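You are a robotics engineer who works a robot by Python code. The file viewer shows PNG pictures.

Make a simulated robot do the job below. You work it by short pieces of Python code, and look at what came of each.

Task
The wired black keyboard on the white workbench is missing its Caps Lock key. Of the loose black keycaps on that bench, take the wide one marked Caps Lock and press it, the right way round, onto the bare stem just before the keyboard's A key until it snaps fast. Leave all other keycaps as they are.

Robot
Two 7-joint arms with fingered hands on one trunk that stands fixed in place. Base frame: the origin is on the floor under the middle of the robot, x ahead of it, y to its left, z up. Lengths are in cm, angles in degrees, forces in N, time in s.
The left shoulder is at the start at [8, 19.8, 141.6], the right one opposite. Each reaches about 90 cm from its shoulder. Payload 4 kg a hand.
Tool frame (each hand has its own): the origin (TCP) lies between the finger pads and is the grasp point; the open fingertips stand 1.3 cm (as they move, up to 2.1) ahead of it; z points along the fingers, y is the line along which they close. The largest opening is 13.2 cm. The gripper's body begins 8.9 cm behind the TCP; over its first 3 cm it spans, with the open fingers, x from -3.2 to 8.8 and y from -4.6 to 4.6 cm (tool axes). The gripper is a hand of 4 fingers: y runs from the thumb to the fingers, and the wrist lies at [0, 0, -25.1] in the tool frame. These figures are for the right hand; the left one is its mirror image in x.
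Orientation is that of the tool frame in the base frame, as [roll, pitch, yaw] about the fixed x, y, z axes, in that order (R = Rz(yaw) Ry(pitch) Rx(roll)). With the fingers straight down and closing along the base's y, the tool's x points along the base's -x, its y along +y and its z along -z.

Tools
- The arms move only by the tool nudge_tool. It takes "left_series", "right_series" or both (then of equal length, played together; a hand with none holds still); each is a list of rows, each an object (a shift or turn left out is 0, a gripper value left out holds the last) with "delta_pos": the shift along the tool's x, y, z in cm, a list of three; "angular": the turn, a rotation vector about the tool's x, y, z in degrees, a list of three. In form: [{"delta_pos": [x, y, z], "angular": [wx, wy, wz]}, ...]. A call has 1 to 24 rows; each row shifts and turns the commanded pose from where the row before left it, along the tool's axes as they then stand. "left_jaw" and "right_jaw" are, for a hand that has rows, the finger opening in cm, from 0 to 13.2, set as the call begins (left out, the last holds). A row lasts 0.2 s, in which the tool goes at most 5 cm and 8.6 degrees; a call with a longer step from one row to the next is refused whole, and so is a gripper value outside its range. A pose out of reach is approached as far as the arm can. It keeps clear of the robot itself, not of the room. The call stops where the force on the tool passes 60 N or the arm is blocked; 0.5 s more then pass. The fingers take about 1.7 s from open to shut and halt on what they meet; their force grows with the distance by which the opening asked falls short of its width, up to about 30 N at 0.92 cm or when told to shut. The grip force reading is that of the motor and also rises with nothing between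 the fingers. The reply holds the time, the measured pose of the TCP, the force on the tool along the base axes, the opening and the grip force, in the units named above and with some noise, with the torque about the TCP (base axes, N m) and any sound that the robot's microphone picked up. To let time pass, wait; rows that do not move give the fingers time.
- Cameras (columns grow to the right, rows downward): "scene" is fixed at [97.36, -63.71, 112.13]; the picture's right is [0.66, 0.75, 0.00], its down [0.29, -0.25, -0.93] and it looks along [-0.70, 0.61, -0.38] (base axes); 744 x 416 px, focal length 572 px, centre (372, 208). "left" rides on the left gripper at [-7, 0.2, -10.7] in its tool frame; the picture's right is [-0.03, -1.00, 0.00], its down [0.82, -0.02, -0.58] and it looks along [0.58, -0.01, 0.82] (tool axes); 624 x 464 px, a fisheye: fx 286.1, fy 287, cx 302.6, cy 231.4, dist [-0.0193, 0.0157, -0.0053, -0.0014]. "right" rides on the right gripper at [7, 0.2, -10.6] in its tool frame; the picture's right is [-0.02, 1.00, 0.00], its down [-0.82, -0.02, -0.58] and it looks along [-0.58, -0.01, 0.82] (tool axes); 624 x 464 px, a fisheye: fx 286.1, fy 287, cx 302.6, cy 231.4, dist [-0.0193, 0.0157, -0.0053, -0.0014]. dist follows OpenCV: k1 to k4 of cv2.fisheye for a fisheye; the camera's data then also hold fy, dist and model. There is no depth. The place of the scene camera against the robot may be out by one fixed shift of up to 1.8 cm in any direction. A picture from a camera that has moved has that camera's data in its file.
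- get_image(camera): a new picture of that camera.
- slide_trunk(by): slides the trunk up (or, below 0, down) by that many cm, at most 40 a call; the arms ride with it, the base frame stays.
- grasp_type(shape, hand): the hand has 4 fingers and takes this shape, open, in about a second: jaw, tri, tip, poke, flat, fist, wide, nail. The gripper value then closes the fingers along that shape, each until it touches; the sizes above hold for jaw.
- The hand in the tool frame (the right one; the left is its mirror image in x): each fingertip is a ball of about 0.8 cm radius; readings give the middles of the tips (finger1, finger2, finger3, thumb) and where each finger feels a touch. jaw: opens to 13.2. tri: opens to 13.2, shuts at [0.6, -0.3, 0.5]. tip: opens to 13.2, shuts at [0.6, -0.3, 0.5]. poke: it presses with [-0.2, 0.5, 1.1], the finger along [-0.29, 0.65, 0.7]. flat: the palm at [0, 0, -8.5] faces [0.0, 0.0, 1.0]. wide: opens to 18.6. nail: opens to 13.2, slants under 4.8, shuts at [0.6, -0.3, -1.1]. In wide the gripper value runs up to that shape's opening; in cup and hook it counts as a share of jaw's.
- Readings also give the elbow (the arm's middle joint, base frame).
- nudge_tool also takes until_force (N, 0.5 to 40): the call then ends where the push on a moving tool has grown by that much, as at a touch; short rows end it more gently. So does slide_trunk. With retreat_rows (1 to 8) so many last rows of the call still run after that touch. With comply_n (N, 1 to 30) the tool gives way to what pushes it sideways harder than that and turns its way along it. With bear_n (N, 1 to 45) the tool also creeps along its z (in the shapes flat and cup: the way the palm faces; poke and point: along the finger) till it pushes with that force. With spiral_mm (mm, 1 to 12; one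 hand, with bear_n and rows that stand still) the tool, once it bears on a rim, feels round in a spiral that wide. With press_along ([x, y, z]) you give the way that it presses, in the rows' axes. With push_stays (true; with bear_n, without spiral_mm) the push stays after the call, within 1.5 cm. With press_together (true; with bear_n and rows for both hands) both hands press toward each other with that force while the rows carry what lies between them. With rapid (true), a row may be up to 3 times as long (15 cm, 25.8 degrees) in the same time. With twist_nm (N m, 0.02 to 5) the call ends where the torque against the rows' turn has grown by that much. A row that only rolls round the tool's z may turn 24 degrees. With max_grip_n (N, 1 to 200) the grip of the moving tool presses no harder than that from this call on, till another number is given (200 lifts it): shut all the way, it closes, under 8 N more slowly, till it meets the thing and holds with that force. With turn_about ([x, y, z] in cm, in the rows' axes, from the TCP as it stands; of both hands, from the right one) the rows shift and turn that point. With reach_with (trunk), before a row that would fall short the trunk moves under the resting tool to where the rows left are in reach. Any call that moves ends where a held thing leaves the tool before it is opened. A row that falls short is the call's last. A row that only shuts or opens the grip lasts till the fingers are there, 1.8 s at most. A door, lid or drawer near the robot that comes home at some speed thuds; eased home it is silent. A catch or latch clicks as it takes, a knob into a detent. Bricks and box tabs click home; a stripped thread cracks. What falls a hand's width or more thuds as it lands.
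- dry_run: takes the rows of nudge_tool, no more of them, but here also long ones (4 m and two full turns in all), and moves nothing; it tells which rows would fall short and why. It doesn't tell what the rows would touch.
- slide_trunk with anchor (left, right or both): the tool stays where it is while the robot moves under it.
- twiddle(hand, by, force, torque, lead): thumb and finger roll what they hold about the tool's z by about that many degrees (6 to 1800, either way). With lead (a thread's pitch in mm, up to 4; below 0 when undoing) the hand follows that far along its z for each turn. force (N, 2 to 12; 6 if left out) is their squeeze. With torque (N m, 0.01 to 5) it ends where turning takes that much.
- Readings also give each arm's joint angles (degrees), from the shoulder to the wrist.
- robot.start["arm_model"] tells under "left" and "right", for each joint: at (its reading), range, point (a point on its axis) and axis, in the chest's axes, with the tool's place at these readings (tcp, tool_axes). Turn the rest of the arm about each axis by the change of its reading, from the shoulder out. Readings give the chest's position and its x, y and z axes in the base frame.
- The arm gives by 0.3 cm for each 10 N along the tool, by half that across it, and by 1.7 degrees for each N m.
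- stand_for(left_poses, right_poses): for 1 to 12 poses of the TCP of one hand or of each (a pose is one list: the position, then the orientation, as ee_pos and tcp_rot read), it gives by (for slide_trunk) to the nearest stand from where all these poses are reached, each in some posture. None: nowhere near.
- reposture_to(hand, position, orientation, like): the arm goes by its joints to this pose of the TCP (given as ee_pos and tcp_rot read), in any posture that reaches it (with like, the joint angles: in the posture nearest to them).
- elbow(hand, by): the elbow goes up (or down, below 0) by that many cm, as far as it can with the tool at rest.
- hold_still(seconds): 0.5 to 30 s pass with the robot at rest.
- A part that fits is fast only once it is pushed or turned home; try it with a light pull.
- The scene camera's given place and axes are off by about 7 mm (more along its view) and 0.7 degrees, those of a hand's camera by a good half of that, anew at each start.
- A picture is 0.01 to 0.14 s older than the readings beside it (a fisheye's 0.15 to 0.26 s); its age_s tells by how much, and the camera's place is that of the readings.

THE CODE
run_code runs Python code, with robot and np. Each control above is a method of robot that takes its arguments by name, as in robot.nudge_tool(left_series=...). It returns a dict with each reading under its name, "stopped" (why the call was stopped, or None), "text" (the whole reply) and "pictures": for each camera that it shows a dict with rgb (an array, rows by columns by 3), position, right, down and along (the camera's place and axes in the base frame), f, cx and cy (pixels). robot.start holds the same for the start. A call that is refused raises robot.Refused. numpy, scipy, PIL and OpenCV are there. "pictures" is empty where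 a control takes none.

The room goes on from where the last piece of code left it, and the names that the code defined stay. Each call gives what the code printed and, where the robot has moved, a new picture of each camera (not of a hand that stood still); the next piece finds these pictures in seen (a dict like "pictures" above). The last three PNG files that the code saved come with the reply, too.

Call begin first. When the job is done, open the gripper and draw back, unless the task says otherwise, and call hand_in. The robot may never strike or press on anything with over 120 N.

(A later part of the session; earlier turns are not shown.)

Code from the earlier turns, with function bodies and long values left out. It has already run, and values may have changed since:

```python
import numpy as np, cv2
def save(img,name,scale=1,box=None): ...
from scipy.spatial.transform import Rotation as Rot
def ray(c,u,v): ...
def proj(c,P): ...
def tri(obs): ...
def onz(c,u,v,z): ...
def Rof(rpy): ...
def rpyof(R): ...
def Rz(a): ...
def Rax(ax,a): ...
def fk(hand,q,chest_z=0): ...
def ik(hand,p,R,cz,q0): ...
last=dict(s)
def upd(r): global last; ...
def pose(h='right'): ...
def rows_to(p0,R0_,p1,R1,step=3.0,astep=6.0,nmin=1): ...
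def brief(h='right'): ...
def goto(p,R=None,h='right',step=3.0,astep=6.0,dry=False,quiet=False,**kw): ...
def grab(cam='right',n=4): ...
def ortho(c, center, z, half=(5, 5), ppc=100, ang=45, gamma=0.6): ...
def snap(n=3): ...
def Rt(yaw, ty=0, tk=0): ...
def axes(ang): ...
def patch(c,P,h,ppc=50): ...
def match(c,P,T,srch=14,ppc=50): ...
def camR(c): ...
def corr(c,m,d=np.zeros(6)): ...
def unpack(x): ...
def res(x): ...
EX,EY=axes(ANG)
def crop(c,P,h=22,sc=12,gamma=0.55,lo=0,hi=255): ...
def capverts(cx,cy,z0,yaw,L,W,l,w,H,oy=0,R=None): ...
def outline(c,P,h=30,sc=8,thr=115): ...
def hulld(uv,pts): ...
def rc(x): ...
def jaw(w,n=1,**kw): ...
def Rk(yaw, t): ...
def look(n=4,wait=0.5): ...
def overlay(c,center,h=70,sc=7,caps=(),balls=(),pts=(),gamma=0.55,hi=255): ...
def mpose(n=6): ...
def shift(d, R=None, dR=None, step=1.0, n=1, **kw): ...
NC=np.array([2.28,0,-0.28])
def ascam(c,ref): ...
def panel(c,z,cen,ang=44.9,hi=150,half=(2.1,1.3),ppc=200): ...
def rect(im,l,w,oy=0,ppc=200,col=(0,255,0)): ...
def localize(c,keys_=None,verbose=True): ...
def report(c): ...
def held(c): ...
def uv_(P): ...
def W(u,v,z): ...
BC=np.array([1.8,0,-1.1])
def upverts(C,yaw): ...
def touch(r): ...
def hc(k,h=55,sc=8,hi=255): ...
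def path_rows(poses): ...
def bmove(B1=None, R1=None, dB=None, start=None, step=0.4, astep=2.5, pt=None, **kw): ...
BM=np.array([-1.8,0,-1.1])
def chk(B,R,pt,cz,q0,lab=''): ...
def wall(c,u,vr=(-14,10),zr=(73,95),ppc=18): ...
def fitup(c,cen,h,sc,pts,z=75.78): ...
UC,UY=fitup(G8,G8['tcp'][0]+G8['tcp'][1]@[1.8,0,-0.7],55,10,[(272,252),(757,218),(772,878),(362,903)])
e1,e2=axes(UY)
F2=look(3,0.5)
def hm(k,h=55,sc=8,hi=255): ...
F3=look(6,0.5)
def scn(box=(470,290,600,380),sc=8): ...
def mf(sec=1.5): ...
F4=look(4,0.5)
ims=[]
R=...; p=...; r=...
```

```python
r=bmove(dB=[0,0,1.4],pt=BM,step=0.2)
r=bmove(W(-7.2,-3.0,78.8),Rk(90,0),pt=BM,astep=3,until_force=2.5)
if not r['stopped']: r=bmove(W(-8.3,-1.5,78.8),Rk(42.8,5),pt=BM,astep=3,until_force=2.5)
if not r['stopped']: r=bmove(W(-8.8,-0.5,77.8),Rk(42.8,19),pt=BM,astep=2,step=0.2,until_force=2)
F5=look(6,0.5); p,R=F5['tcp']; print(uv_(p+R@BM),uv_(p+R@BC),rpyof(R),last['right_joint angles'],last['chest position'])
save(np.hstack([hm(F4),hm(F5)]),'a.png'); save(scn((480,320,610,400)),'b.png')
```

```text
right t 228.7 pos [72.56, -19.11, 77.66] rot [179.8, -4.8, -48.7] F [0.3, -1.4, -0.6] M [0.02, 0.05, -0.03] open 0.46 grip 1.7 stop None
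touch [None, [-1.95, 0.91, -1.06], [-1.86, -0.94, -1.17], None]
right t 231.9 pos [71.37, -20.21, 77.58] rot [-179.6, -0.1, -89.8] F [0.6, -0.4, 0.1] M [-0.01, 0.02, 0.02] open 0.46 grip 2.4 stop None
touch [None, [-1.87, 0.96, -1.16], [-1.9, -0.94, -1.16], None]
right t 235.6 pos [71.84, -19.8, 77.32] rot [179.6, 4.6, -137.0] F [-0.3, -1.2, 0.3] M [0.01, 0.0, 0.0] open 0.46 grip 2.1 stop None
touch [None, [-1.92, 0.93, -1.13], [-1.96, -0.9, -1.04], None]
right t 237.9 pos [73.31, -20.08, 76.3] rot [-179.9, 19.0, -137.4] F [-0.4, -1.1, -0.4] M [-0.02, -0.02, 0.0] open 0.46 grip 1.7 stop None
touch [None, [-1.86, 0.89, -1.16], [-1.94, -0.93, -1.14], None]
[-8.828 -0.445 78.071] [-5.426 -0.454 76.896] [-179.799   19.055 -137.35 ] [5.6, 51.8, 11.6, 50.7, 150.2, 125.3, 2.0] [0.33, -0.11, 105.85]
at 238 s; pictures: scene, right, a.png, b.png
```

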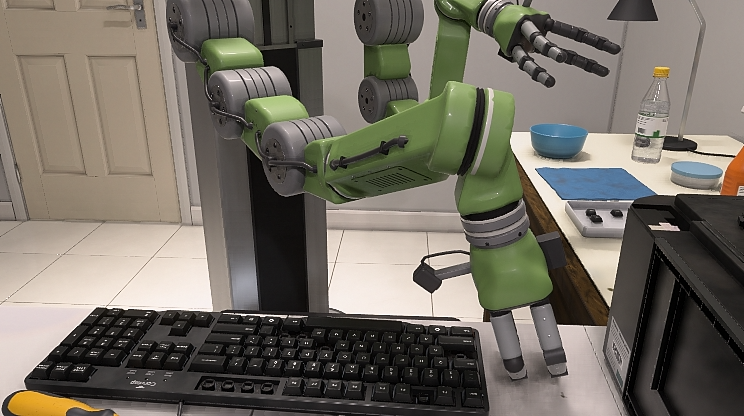

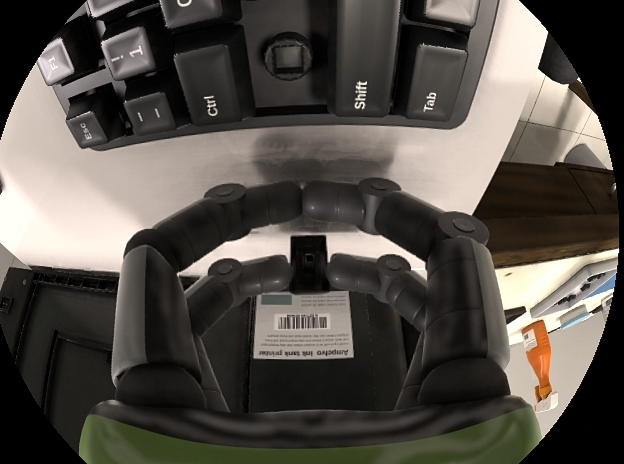

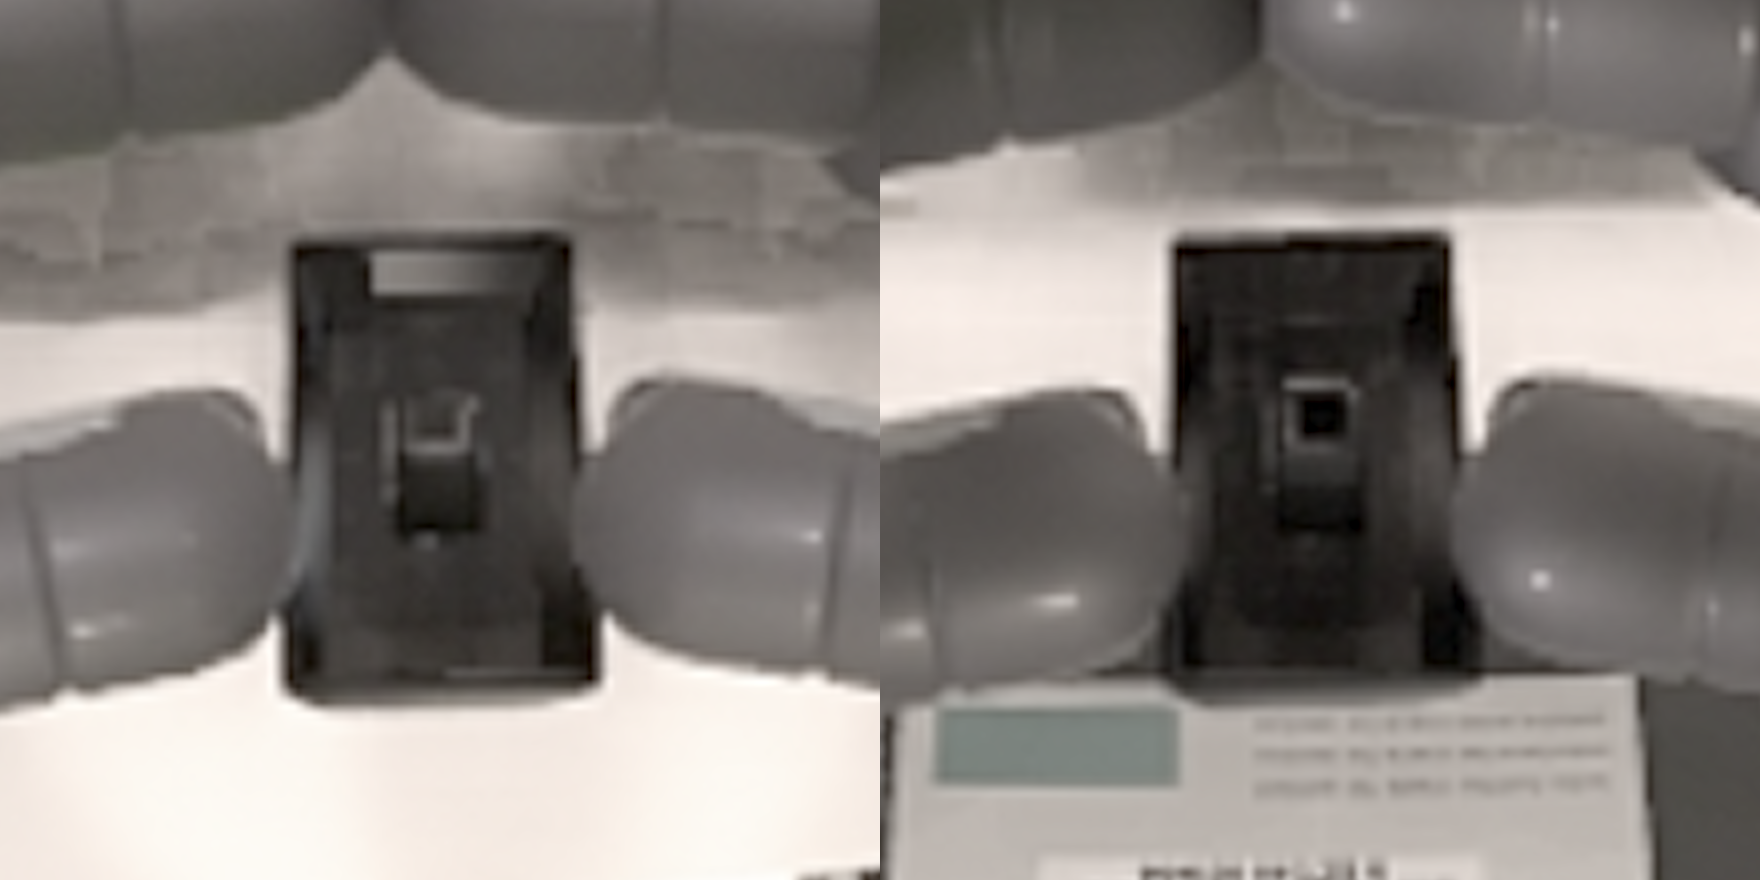

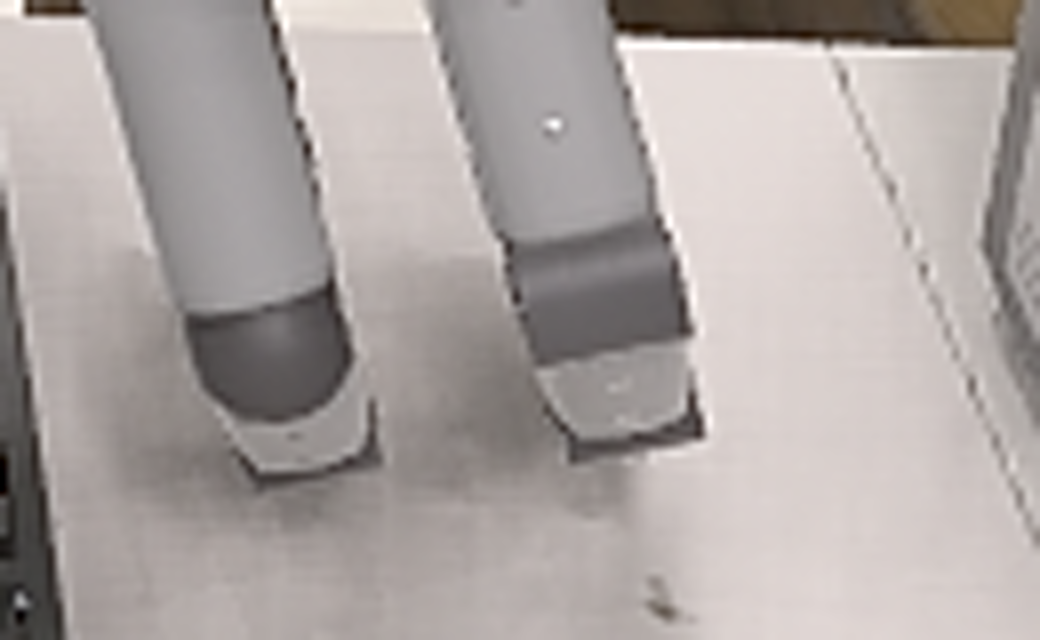

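```python
r=bmove(W(-9.0,-0.45,77.55),Rk(42.8,20),pt=BM,step=0.1,until_force=1.5)
for i in range(8):
    r=bmove(dB=[0,0,-0.07],pt=BM,step=0.035)
    F,r=mf(); p,R=mpose(); print(i,uv_(p+R@BM),F)
    if F[2]>0.9: break
F6=look(4,0.5)
ims=[hm(F6,50,6)]
for i in range(2):
    r=bmove(dB=0.3*EX+[0,0,-0.05],pt=BM,step=0.06)
    F,r=mf(); k=look(4,0.5); p,R=k['tcp']; print(i,uv_(p+R@BM),F); ims.append(hm(k,50,6))
    if np.linalg.norm(F)>2.4: break
save(np.hstack(ims),'a.png')
```

```text
right t 239.9 pos [73.31, -19.68, 75.69] rot [179.9, 20.0, -136.9] F [-0.1, -0.6, -0.7] M [0.0, 0.01, 0.0] open 0.46 grip 1.7 stop None
touch [None, [-1.89, 0.91, -1.06], [-1.89, -0.92, -1.08], None]
right t 240.3 pos [73.18, -19.86, 75.6] rot [179.9, 20.0, -136.9] F [-0.5, 0.5, 0.0] M [0.01, 0.02, -0.03] open 0.46 grip 2.7 stop None
touch [None, [-1.87, 0.89, -1.07], [-1.93, -0.95, -1.14], None]
0 [-8.931 -0.447 77.259] [ 0.02   0.036 -0.08 ]
right t 242.9 pos [73.22, -19.83, 75.55] rot [179.9, 20.0, -136.9] F [-0.5, 0.1, 2.0] M [0.0, 0.0, -0.04] open 0.46 grip 2.2 stop None
touch [None, [-1.9, 0.91, -1.05], [-1.88, -0.89, -1.04], None]
1 [-8.964 -0.598 77.219] [0.205 0.001 1.21 ]
right t 246.3 pos [73.2, -19.9, 75.57] rot [179.9, 20.0, -136.9] F [0.5, 0.4, 2.9] M [-0.02, -0.04, 0.01] open 0.46 grip 2.8 stop None
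touch [None, [-1.91, 0.91, -1.14], [-1.88, -0.92, -1.05], None]
0 [-8.712 -0.433 77.297] [-0.17   0.185  2.14 ]
right t 249.8 pos [72.97, -20.25, 75.44] rot [179.9, 19.9, -136.8] F [0.8, 0.5, 2.8] M [-0.03, 0.03, -0.01] open 0.47 grip 2.1 stop None
touch [None, [-1.91, 0.89, -1.13], [-1.86, -0.88, -1.15], None]
1 [-8.484 -0.523 77.198] [-1.077  0.044  2.69 ]
at 252 s; pictures: scene, right, a.png
```

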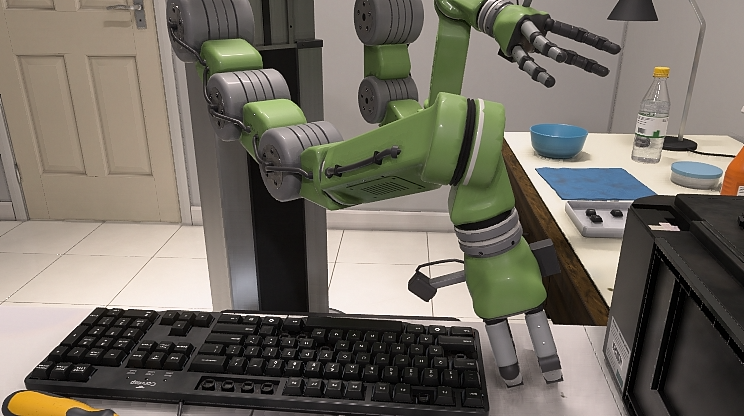

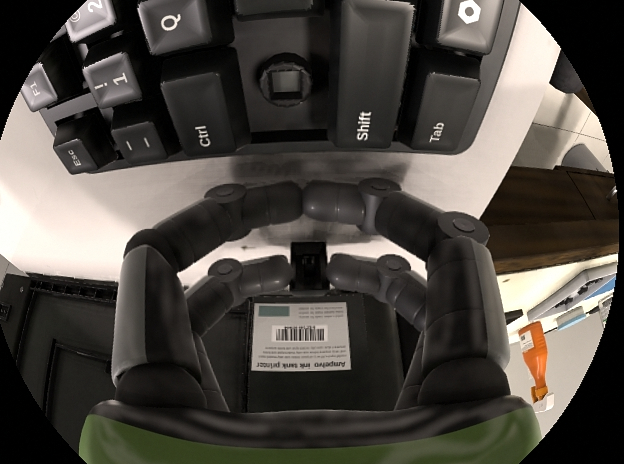

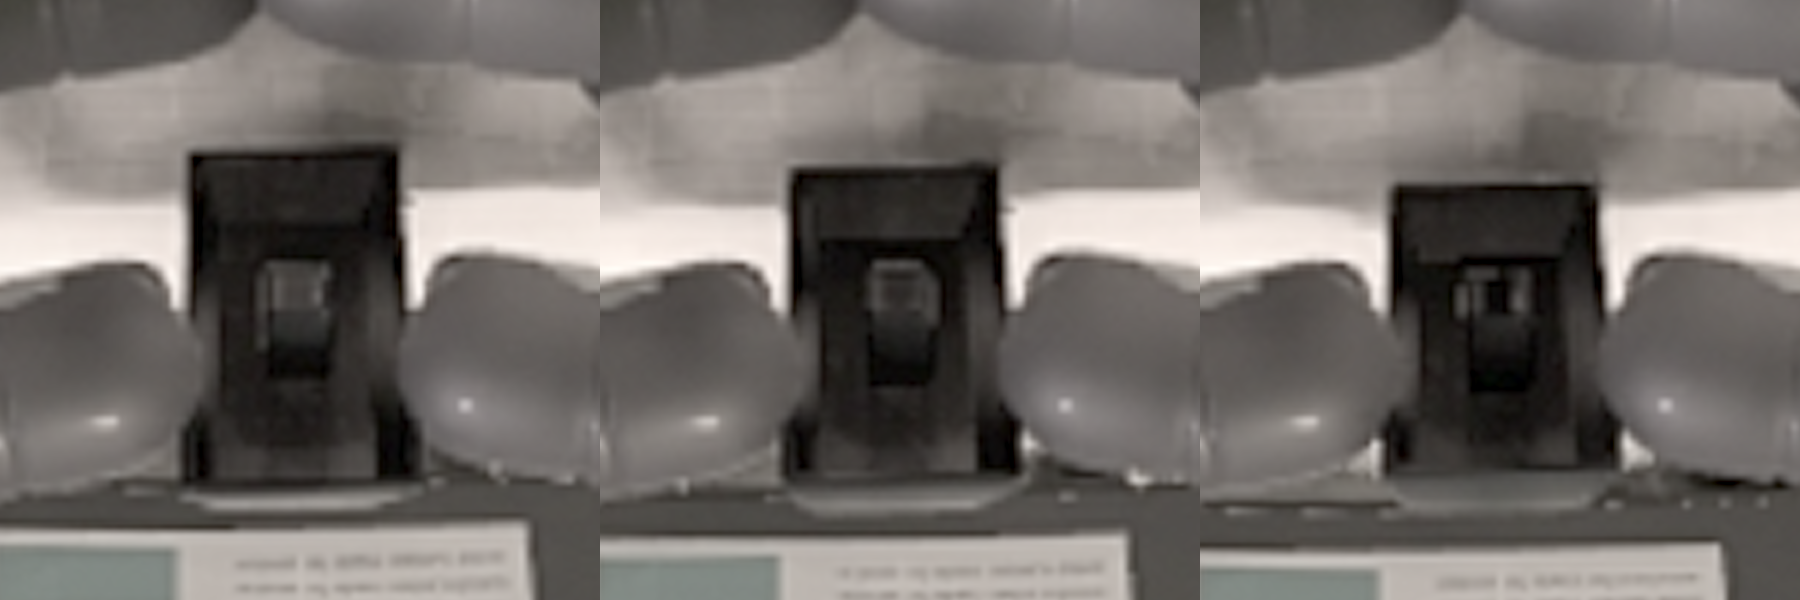

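```python
ims=[]
for i in range(3):
    p,R=mpose()
    r=bmove(dB=0.22*EX+[0,0,-0.05],R1=R@Rax([0,1,0],1.2),start=(p,R),pt=BM,step=0.05)
    F,r=mf(); k=look(4,0.5); p,R=k['tcp']; print(i,uv_(p+R@BM),uv_(p+R@BC),F,touch(r)); ims.append(hm(k,50,6))
    if np.linalg.norm(F)>3.6: break
save(np.hstack(ims),'a.png')
```

```text
right t 253.2 pos [72.65, -20.35, 75.38] rot [-180.0, 18.8, -136.9] F [1.1, 0.4, 2.5] M [-0.01, 0.0, -0.01] open 0.47 grip 2.1 stop None
touch [None, [-1.89, 0.83, -1.15], [-1.87, -0.89, -1.08], None]
0 [-8.147 -0.514 77.119] [-4.738 -0.495 75.962] [-0.702  0.228  2.55 ] [None, [-1.9, 0.98, -1.16], [-1.83, -0.94, -1.1], None]
right t 256.5 pos [72.43, -20.56, 75.4] rot [-180.0, 17.5, -136.9] F [0.6, -0.5, 2.4] M [0.0, 0.01, 0.02] open 0.47 grip 2.7 stop None
touch [None, [-1.93, 0.9, -1.01], [-1.87, -0.89, -1.17], None]
1 [-7.887 -0.571 77.083] [-4.455 -0.556 75.998] [-0.2    0.962  2.87 ] [None, [-1.93, 0.92, -1.1], [-1.83, -0.92, -1.16], None]
right t 259.8 pos [72.2, -20.85, 75.44] rot [-180.0, 16.4, -136.8] F [0.1, -0.5, 3.4] M [0.01, 0.05, 0.04] open 0.47 grip 1.7 stop None
touch [None, [-1.98, 0.99, -1.09], [-1.92, -0.85, -1.06], None]
2 [-7.756 -0.472 76.96 ] [-4.301 -0.45  75.947] [-1.05   0.059  2.79 ] [None, [-2.02, 0.92, -1.08], [-1.82, -0.91, -1.11], None]
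at 262 s; pictures: scene, right, a.png
```

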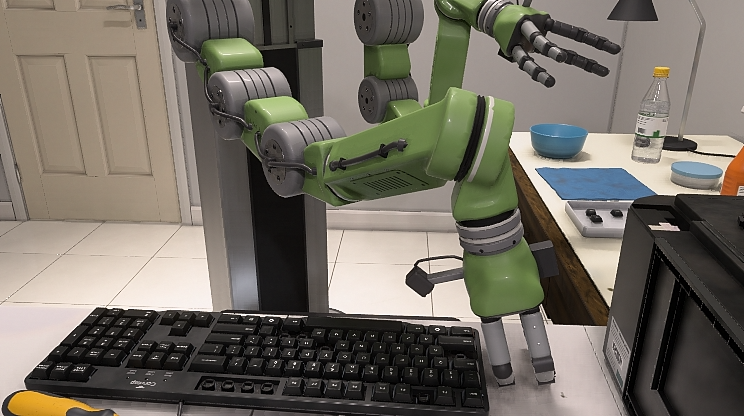

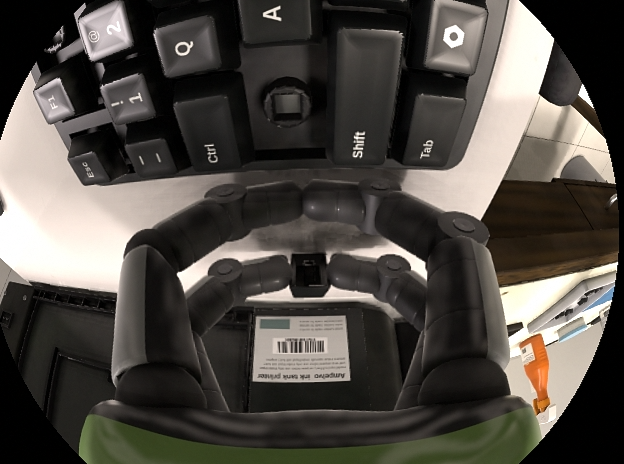

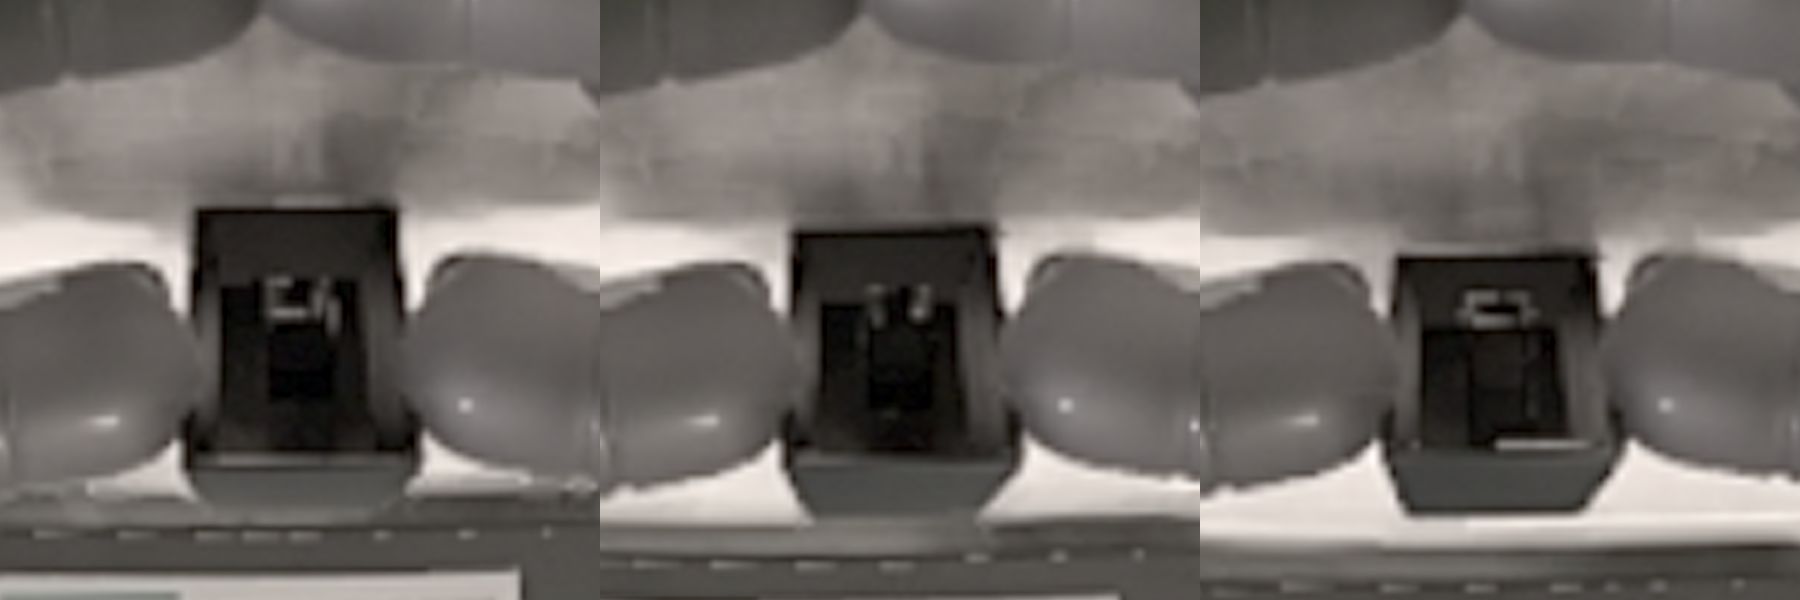

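```python
r=bmove(dB=-0.35*EX+[0,0,0.35],pt=BM,step=0.07)
r=bmove(dB=[0,0,0.2],pt=BM,step=0.07)
k=look(4,0.5); ims=[hm(k,50,6)]; p,R=k['tcp']; print(uv_(p+R@BM))
r=bmove(W(-9.0,-0.5,77.3),Rk(42.8,13),pt=BM,step=0.15)
for i in range(8):
    r=bmove(dB=[0,0,-0.08],pt=BM,step=0.04)
    F,r=mf(1.0); p,R=mpose(); print(i,uv_(p+R@BM),F)
    if F[2]>1.0: break
k=look(4,0.5); ims.append(hm(k,50,6))
save(np.hstack(ims),'a.png')
```

```text
right t 263.0 pos [72.28, -20.78, 75.46] rot [-180.0, 16.5, -136.9] F [0.0, -0.2, -0.5] M [0.01, 0.04, -0.03] open 0.46 grip 1.8 stop stopped in row 4 (right hand): the held thing left the tool; the commanded pose is now the measured one
touch [None, [-2.03, 0.88, -1.11], [-1.94, -0.86, -1.09], None]
right t 263.8 pos [72.44, -20.77, 75.57] rot [-180.0, 16.5, -136.9] F [-0.3, 0.4, -0.4] M [0.01, -0.02, 0.01] open 0.46 grip 1.7 stop None
touch [None, [-2.03, 0.9, -1.16], [-1.85, -0.99, -1.11], None]
[-7.813 -0.442 77.111]
right t 266.4 pos [73.21, -19.8, 75.82] rot [179.8, 13.1, -137.3] F [-0.4, -0.8, 0.3] M [0.0, 0.01, 0.0] open 0.46 grip 2.2 stop None
touch [None, [-2.03, 0.93, -1.11], [-1.89, -0.88, -1.03], None]
right t 267.1 pos [73.13, -19.73, 75.83] rot [179.8, 13.1, -137.3] F [1.2, -1.1, 0.4] M [0.02, 0.0, -0.03] open 0.46 grip 1.8 stop None
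touch [None, [-1.99, 0.94, -1.1], [-1.9, -0.95, -1.13], None]
0 [-9.022 -0.59  77.362] [0.156 0.169 0.02 ]
right t 268.7 pos [73.09, -19.76, 75.74] rot [179.9, 13.1, -137.3] F [0.6, -0.1, -1.2] M [0.0, 0.03, 0.0] open 0.46 grip 1.7 stop None
touch [None, [-2.0, 0.98, -1.12], [-1.91, -0.9, -1.09], None]
1 [-9.065 -0.603 77.304] [ 0.012 -0.12  -0.01 ]
right t 270.3 pos [73.18, -19.83, 75.76] rot [179.9, 13.1, -137.3] F [0.2, -0.2, -0.2] M [0.01, 0.0, -0.01] open 0.46 grip 2.3 stop None
touch [None, [-1.97, 0.92, -1.13], [-1.92, -0.9, -1.08], None]
2 [-9.17  -0.563 77.201] [-0.169 -0.021  0.08 ]
right t 271.8 pos [73.11, -19.89, 75.57] rot [179.8, 13.1, -137.3] F [0.5, 0.4, 1.2] M [0.0, -0.04, -0.02] open 0.46 grip 2.1 stop None
touch [None, [-1.99, 0.89, -1.12], [-1.89, -0.85, -1.05], None]
3 [-8.998 -0.667 77.232] [ 0.068 -0.309  0.24 ]
right t 273.3 pos [73.09, -19.92, 75.52] rot [179.9, 13.2, -137.3] F [-0.9, 0.3, 0.2] M [0.01, -0.01, 0.03] open 0.45 grip 2.1 stop None
touch [None, [-1.98, 0.89, -1.13], [-1.89, -0.96, -1.03], None]
4 [-8.929 -0.561 77.05 ] [-0.044 -0.15   1.26 ]
at 275 s; pictures: scene, right, a.png
```

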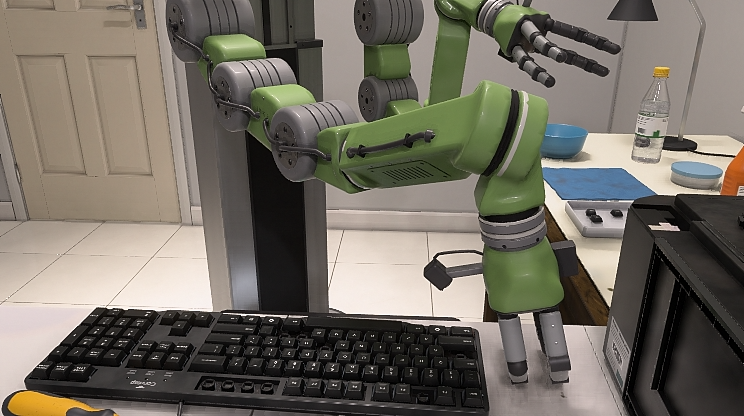

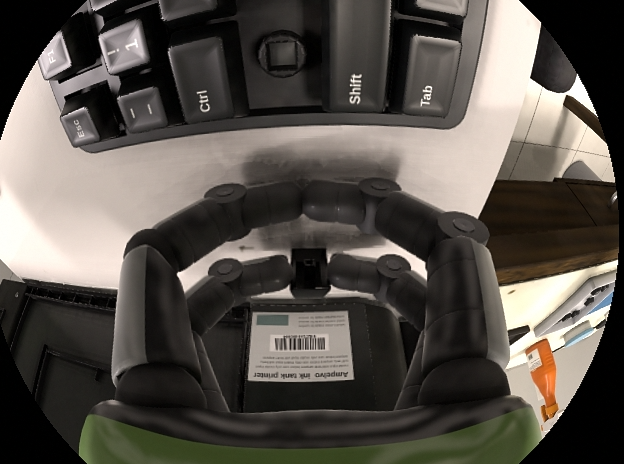

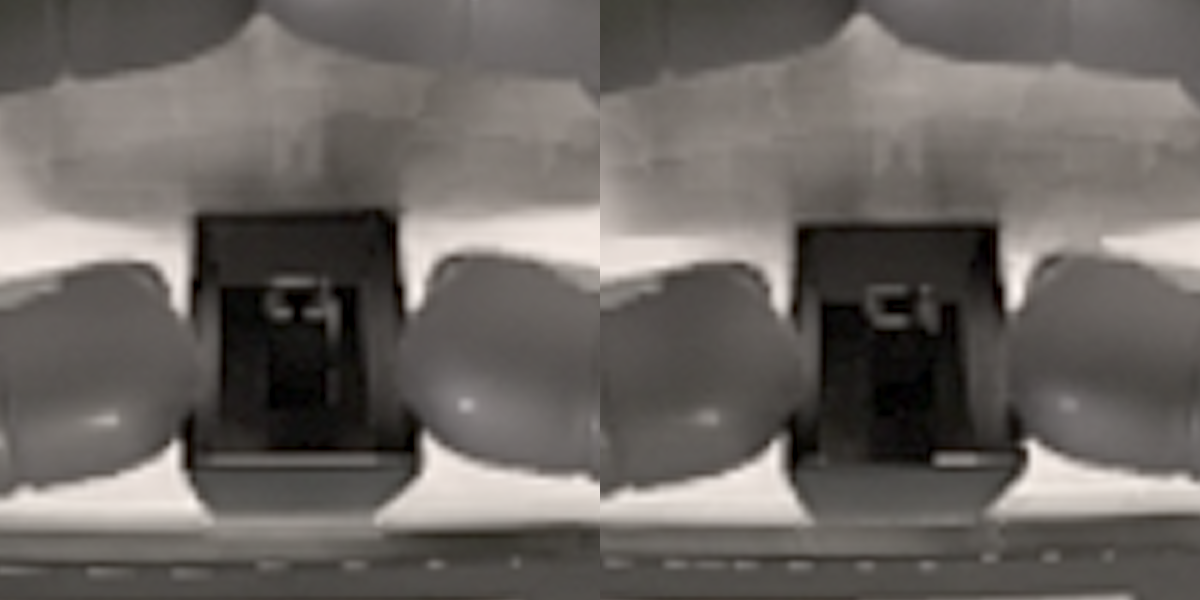

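```python
ims=[]
for i in range(3):
    p,R=mpose()
    r=bmove(dB=0.25*EX+[0,0,-0.11],R1=R@Rax([0,1,0],1.0),start=(p,R),pt=BM,step=0.05)
    F,r=mf(1.0); k=look(4,0.5); p,R=k['tcp']; print(i,uv_(p+R@BM),uv_(p+R@BC),F,touch(r)); ims.append(hm(k,50,6))
    if np.linalg.norm(F)>3.6: break
save(np.hstack(ims),'a.png')
```

```text
right t 276.5 pos [72.88, -19.9, 75.42] rot [179.7, 12.2, -137.3] F [0.3, -0.5, 1.3] M [0.01, -0.04, 0.01] open 0.46 grip 2.0 stop None
touch [None, [-1.98, 1.02, -1.14], [-1.9, -0.93, -1.09], None]
0 [-8.642 -0.559 76.969] [-5.124 -0.564 76.207] [0.364 0.467 0.7  ] [None, [-1.93, 0.83, -1.06], [-1.87, -0.97, -1.13], None]
right t 279.2 pos [72.8, -20.22, 75.4] rot [179.9, 11.4, -137.2] F [0.0, 0.0, -0.5] M [-0.01, -0.06, -0.02] open 0.45 grip 1.8 stop None
touch [None, [-2.02, 0.85, -1.12], [-1.91, -0.84, -1.1], None]
1 [-8.495 -0.562 76.951] [-4.964 -0.559 76.249] [-0.231 -0.058  0.13 ] [None, [-2.08, 0.92, -1.02], [-1.96, -0.89, -1.13], None]
right t 282.3 pos [72.57, -20.48, 75.35] rot [179.8, 9.7, -137.4] F [0.0, 0.2, 0.4] M [0.0, -0.07, -0.04] open 0.45 grip 2.1 stop None
touch [None, [-1.93, 0.9, -1.17], [-1.98, -0.91, -1.26], None]
2 [-8.313 -0.524 76.627] [-4.764 -0.526 76.025] [-0.27   0.032  0.62 ] [None, [-2.07, 0.88, -1.22], [-1.97, -1.0, -1.16], None]
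at 284 s; pictures: scene, right, a.png
```

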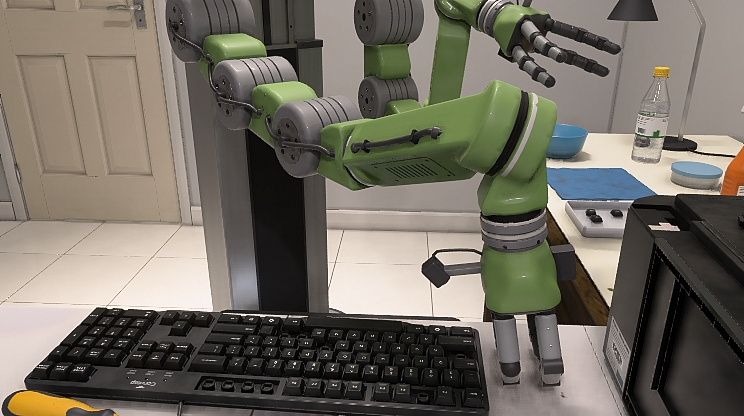

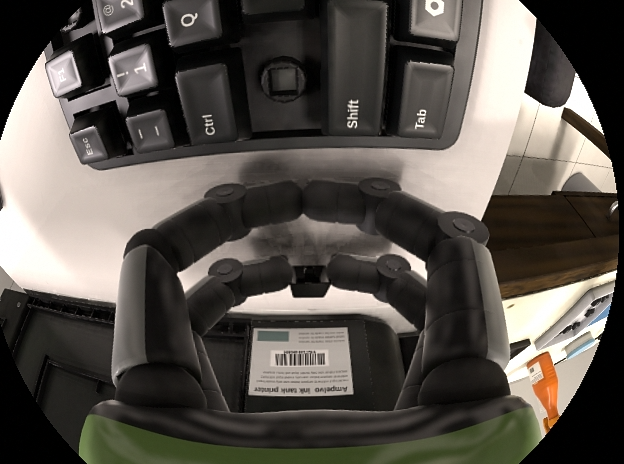

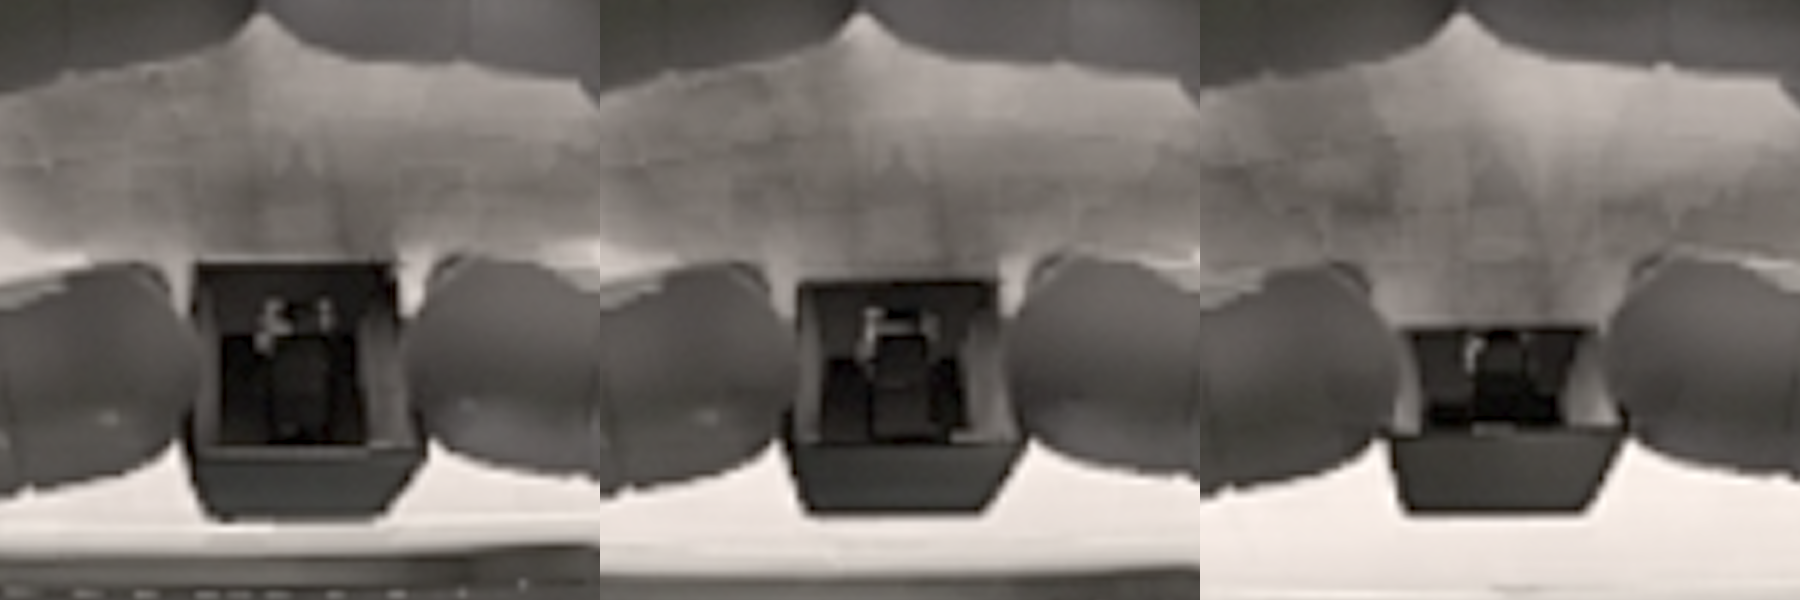

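```python
r=jaw(2.8,6)
F7=look(6,0.6); p,R=F7['tcp']; print(touch(r))
save(hm(F7,55,10),'a.png'); save(scn((480,320,610,400)),'b.png')
```

```text
None
at 287 s; pictures: scene, right, a.png, b.png
```

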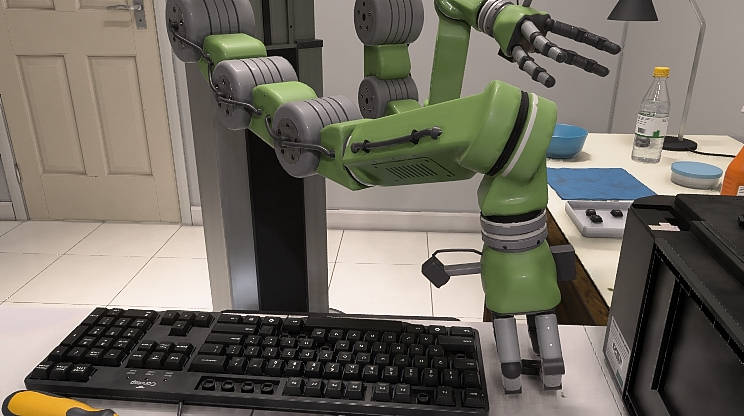

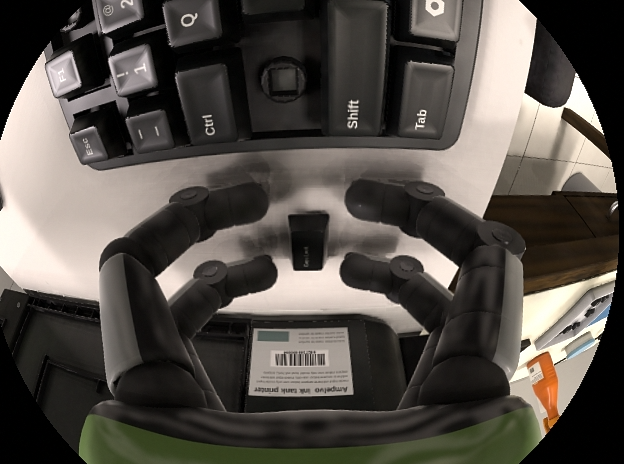

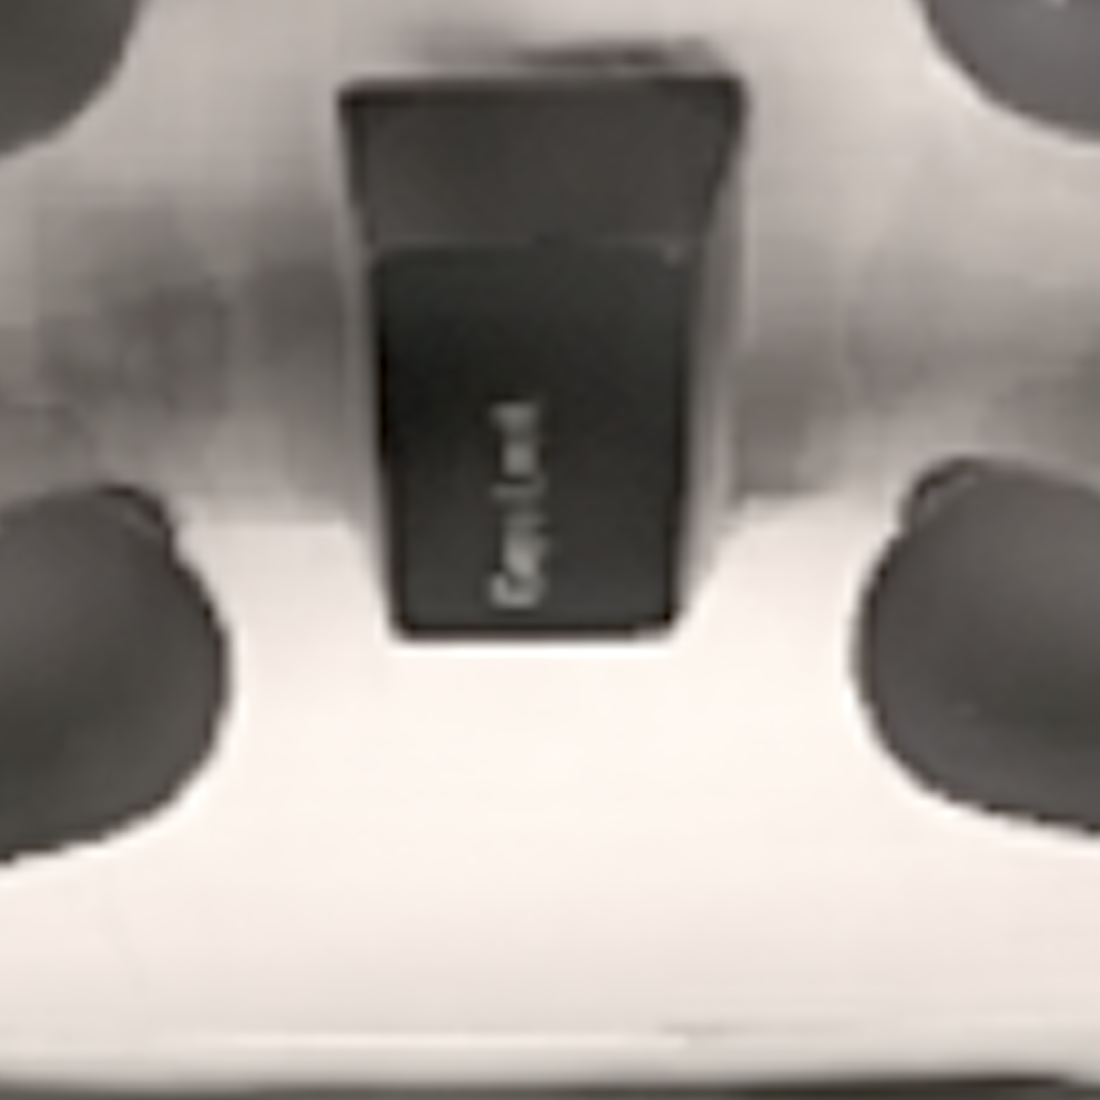

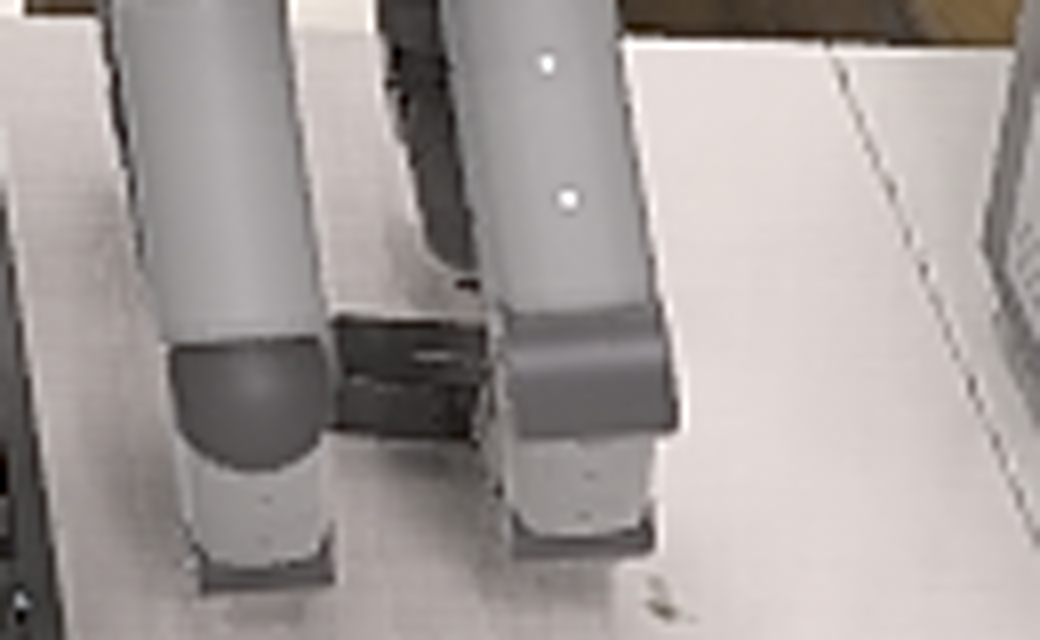

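```python
def fittop(c,cen,h,sc,pts,z=75.97):
    _,(u0,v0,sc)=crop(c,cen,h,sc)
    Q=np.array([onz(c,u0+a/sc,v0+b/sc,z) for a,b in pts]); C=Q.mean(0); d=(Q[2]+Q[3]-Q[0]-Q[1])/2
    yaw=np.degrees(np.arctan2(d[1],d[0])); C=C-0.09*axes(yaw)[1]
    print(uv_(C),yaw,np.linalg.norm(d),np.linalg.norm(Q[1]-Q[0]),np.linalg.norm(Q[2]-Q[3])); return C,yaw
C2,Y2=fittop(F7,F7['tcp'][0]+F7['tcp'][1]@[-1.8,0,-0.3],55,10,[(366,250),(700,245),(680,638),(393,641)])
r=bmove(dB=[0,0,0.8],step=0.2)
RG2=Rk(Y2,11.5)
r=bmove(np.array([C2[0],C2[1],76.75]),RG2,step=0.4,until_force=2)
J1=look(8,0.6); p,R=J1['tcp']; print(uv_(p+R@BC),rpyof(R),last['right_joint angles'],last['chest position'])
save(np.hstack([rect(panel(J1,75.97,C2[:2],ang=Y2),2.66,1.41,0.09),rect(panel(J1,75.17,C2[:2],ang=Y2),3.12,1.76)]),'a.png')
```

```text
[-7.612 -0.564 75.97 ] 42.118098765705 2.6470414516719227 1.3784218979980023 1.3806418387590407
right t 287.9 pos [72.44, -20.56, 76.04] rot [179.9, 9.8, -137.3] F [-0.2, -0.3, -0.7] M [0.01, -0.01, -0.01] open 2.73 grip 0.1 stop None
touch None
right t 290.5 pos [74.78, -18.47, 76.09] rot [-179.7, 11.7, -137.8] F [0.0, 0.0, -0.2] M [0.01, 0.02, -0.05] open 2.73 grip 0.0 stop None
touch None
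[-7.765 -0.511 76.879] [-179.605   11.572 -137.699] [1.8, 65.3, 3.8, 36.7, 147.2, 119.6, 6.9] [0.32, -0.03, 105.78]
at 291 s; pictures: scene, right, a.png
```

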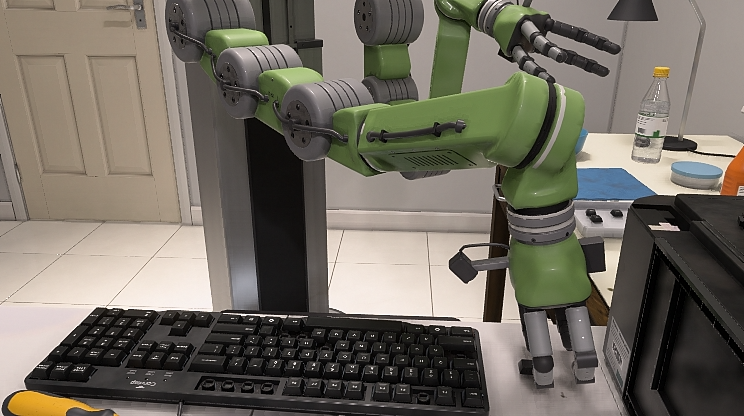

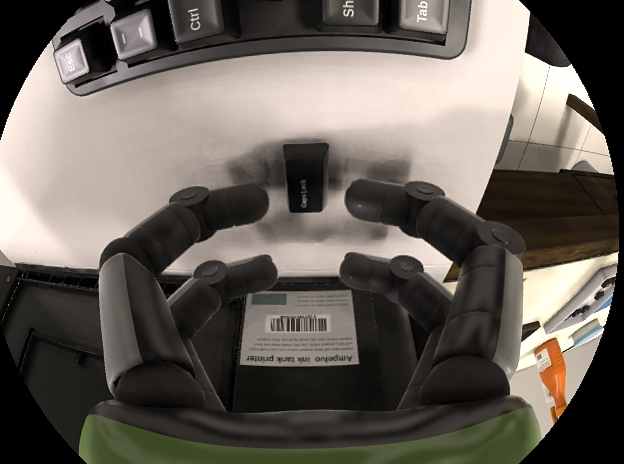

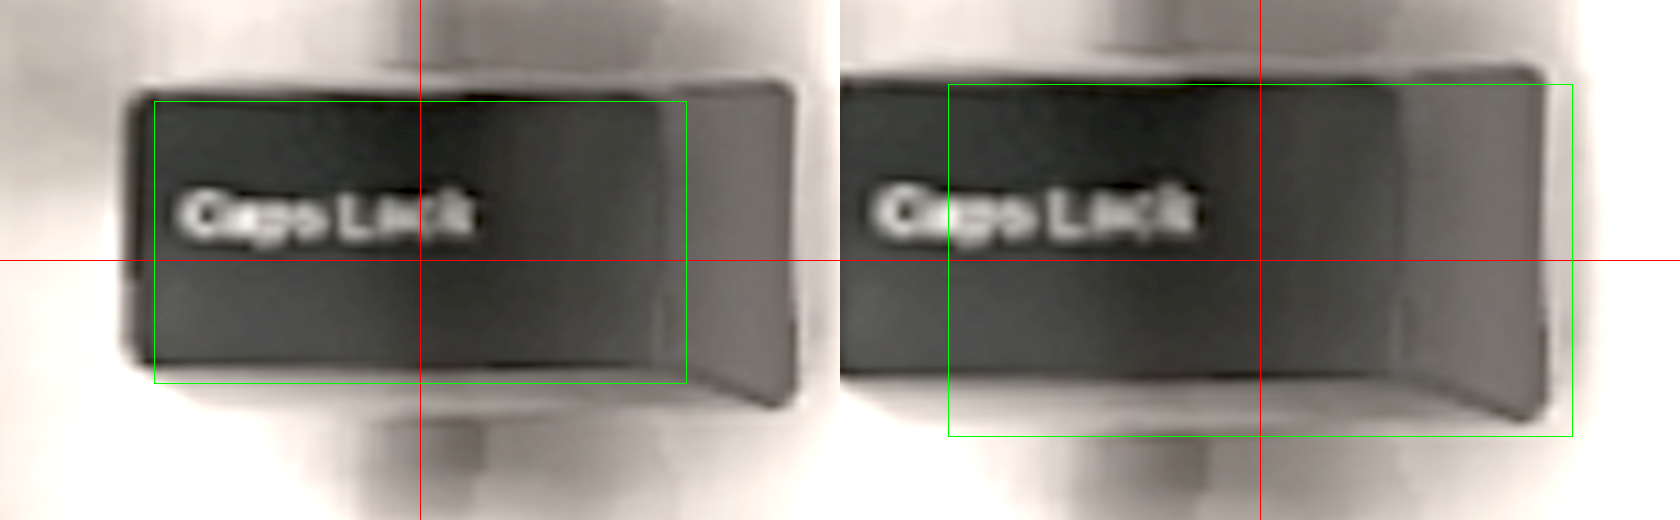

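```python
def avgpose(n=5):
    ps=[];Rs=[]
    for i in range(n):
        r=upd(robot.hold_still(seconds=0.5)); p,R=pose(); ps.append(p); Rs.append(R)
        p,R=mpose(1); ps.append(p); Rs.append(R)
    return np.mean(ps,0),Rot.from_matrix(np.array(Rs)).mean().as_matrix(),np.std(ps,0)
def retarget(c,p,R):
    o=dict(c); p0,R0_=c['tcp']; Q=R@R0_.T; o['position']=p+Q@(c['position']-p0)
    for a in('right','down','along'): o[a]=Q@c[a]
    o['tcp']=(p,R); return o
p,R,sd=avgpose(); print(uv_(p+R@BC),sd)
r=bmove(dB=0.04*EY+[0,0,76.24-(p+R@BC)[2]],step=0.08,until_force=1.5)
r=jaw(2.0,3)
p,R,sd=avgpose(); print(uv_(p+R@BC),uv_(p+R@NC),sd)
J2=retarget(look(4,0.5),p,R)
save(np.hstack([rect(panel(J2,75.97,(p+R@BC)[:2],ang=Y2),2.66,1.41,0.09),rect(panel(J2,75.17,(p+R@BC)[:2],ang=Y2),3.12,1.76)]),'a.png')
```

```text
[-7.754 -0.486 76.835] [0.009 0.015 0.041]
right t 295.6 pos [74.77, -18.34, 75.49] rot [-179.8, 11.7, -137.8] F [-0.3, -0.6, 0.4] M [0.01, -0.03, 0.0] open 2.73 grip 0.1 stop None
touch None
[-7.809 -0.587 76.257] [-7.505 -0.586 75.356] [0.038 0.005 0.014]
at 300 s; pictures: scene, right, a.png
```

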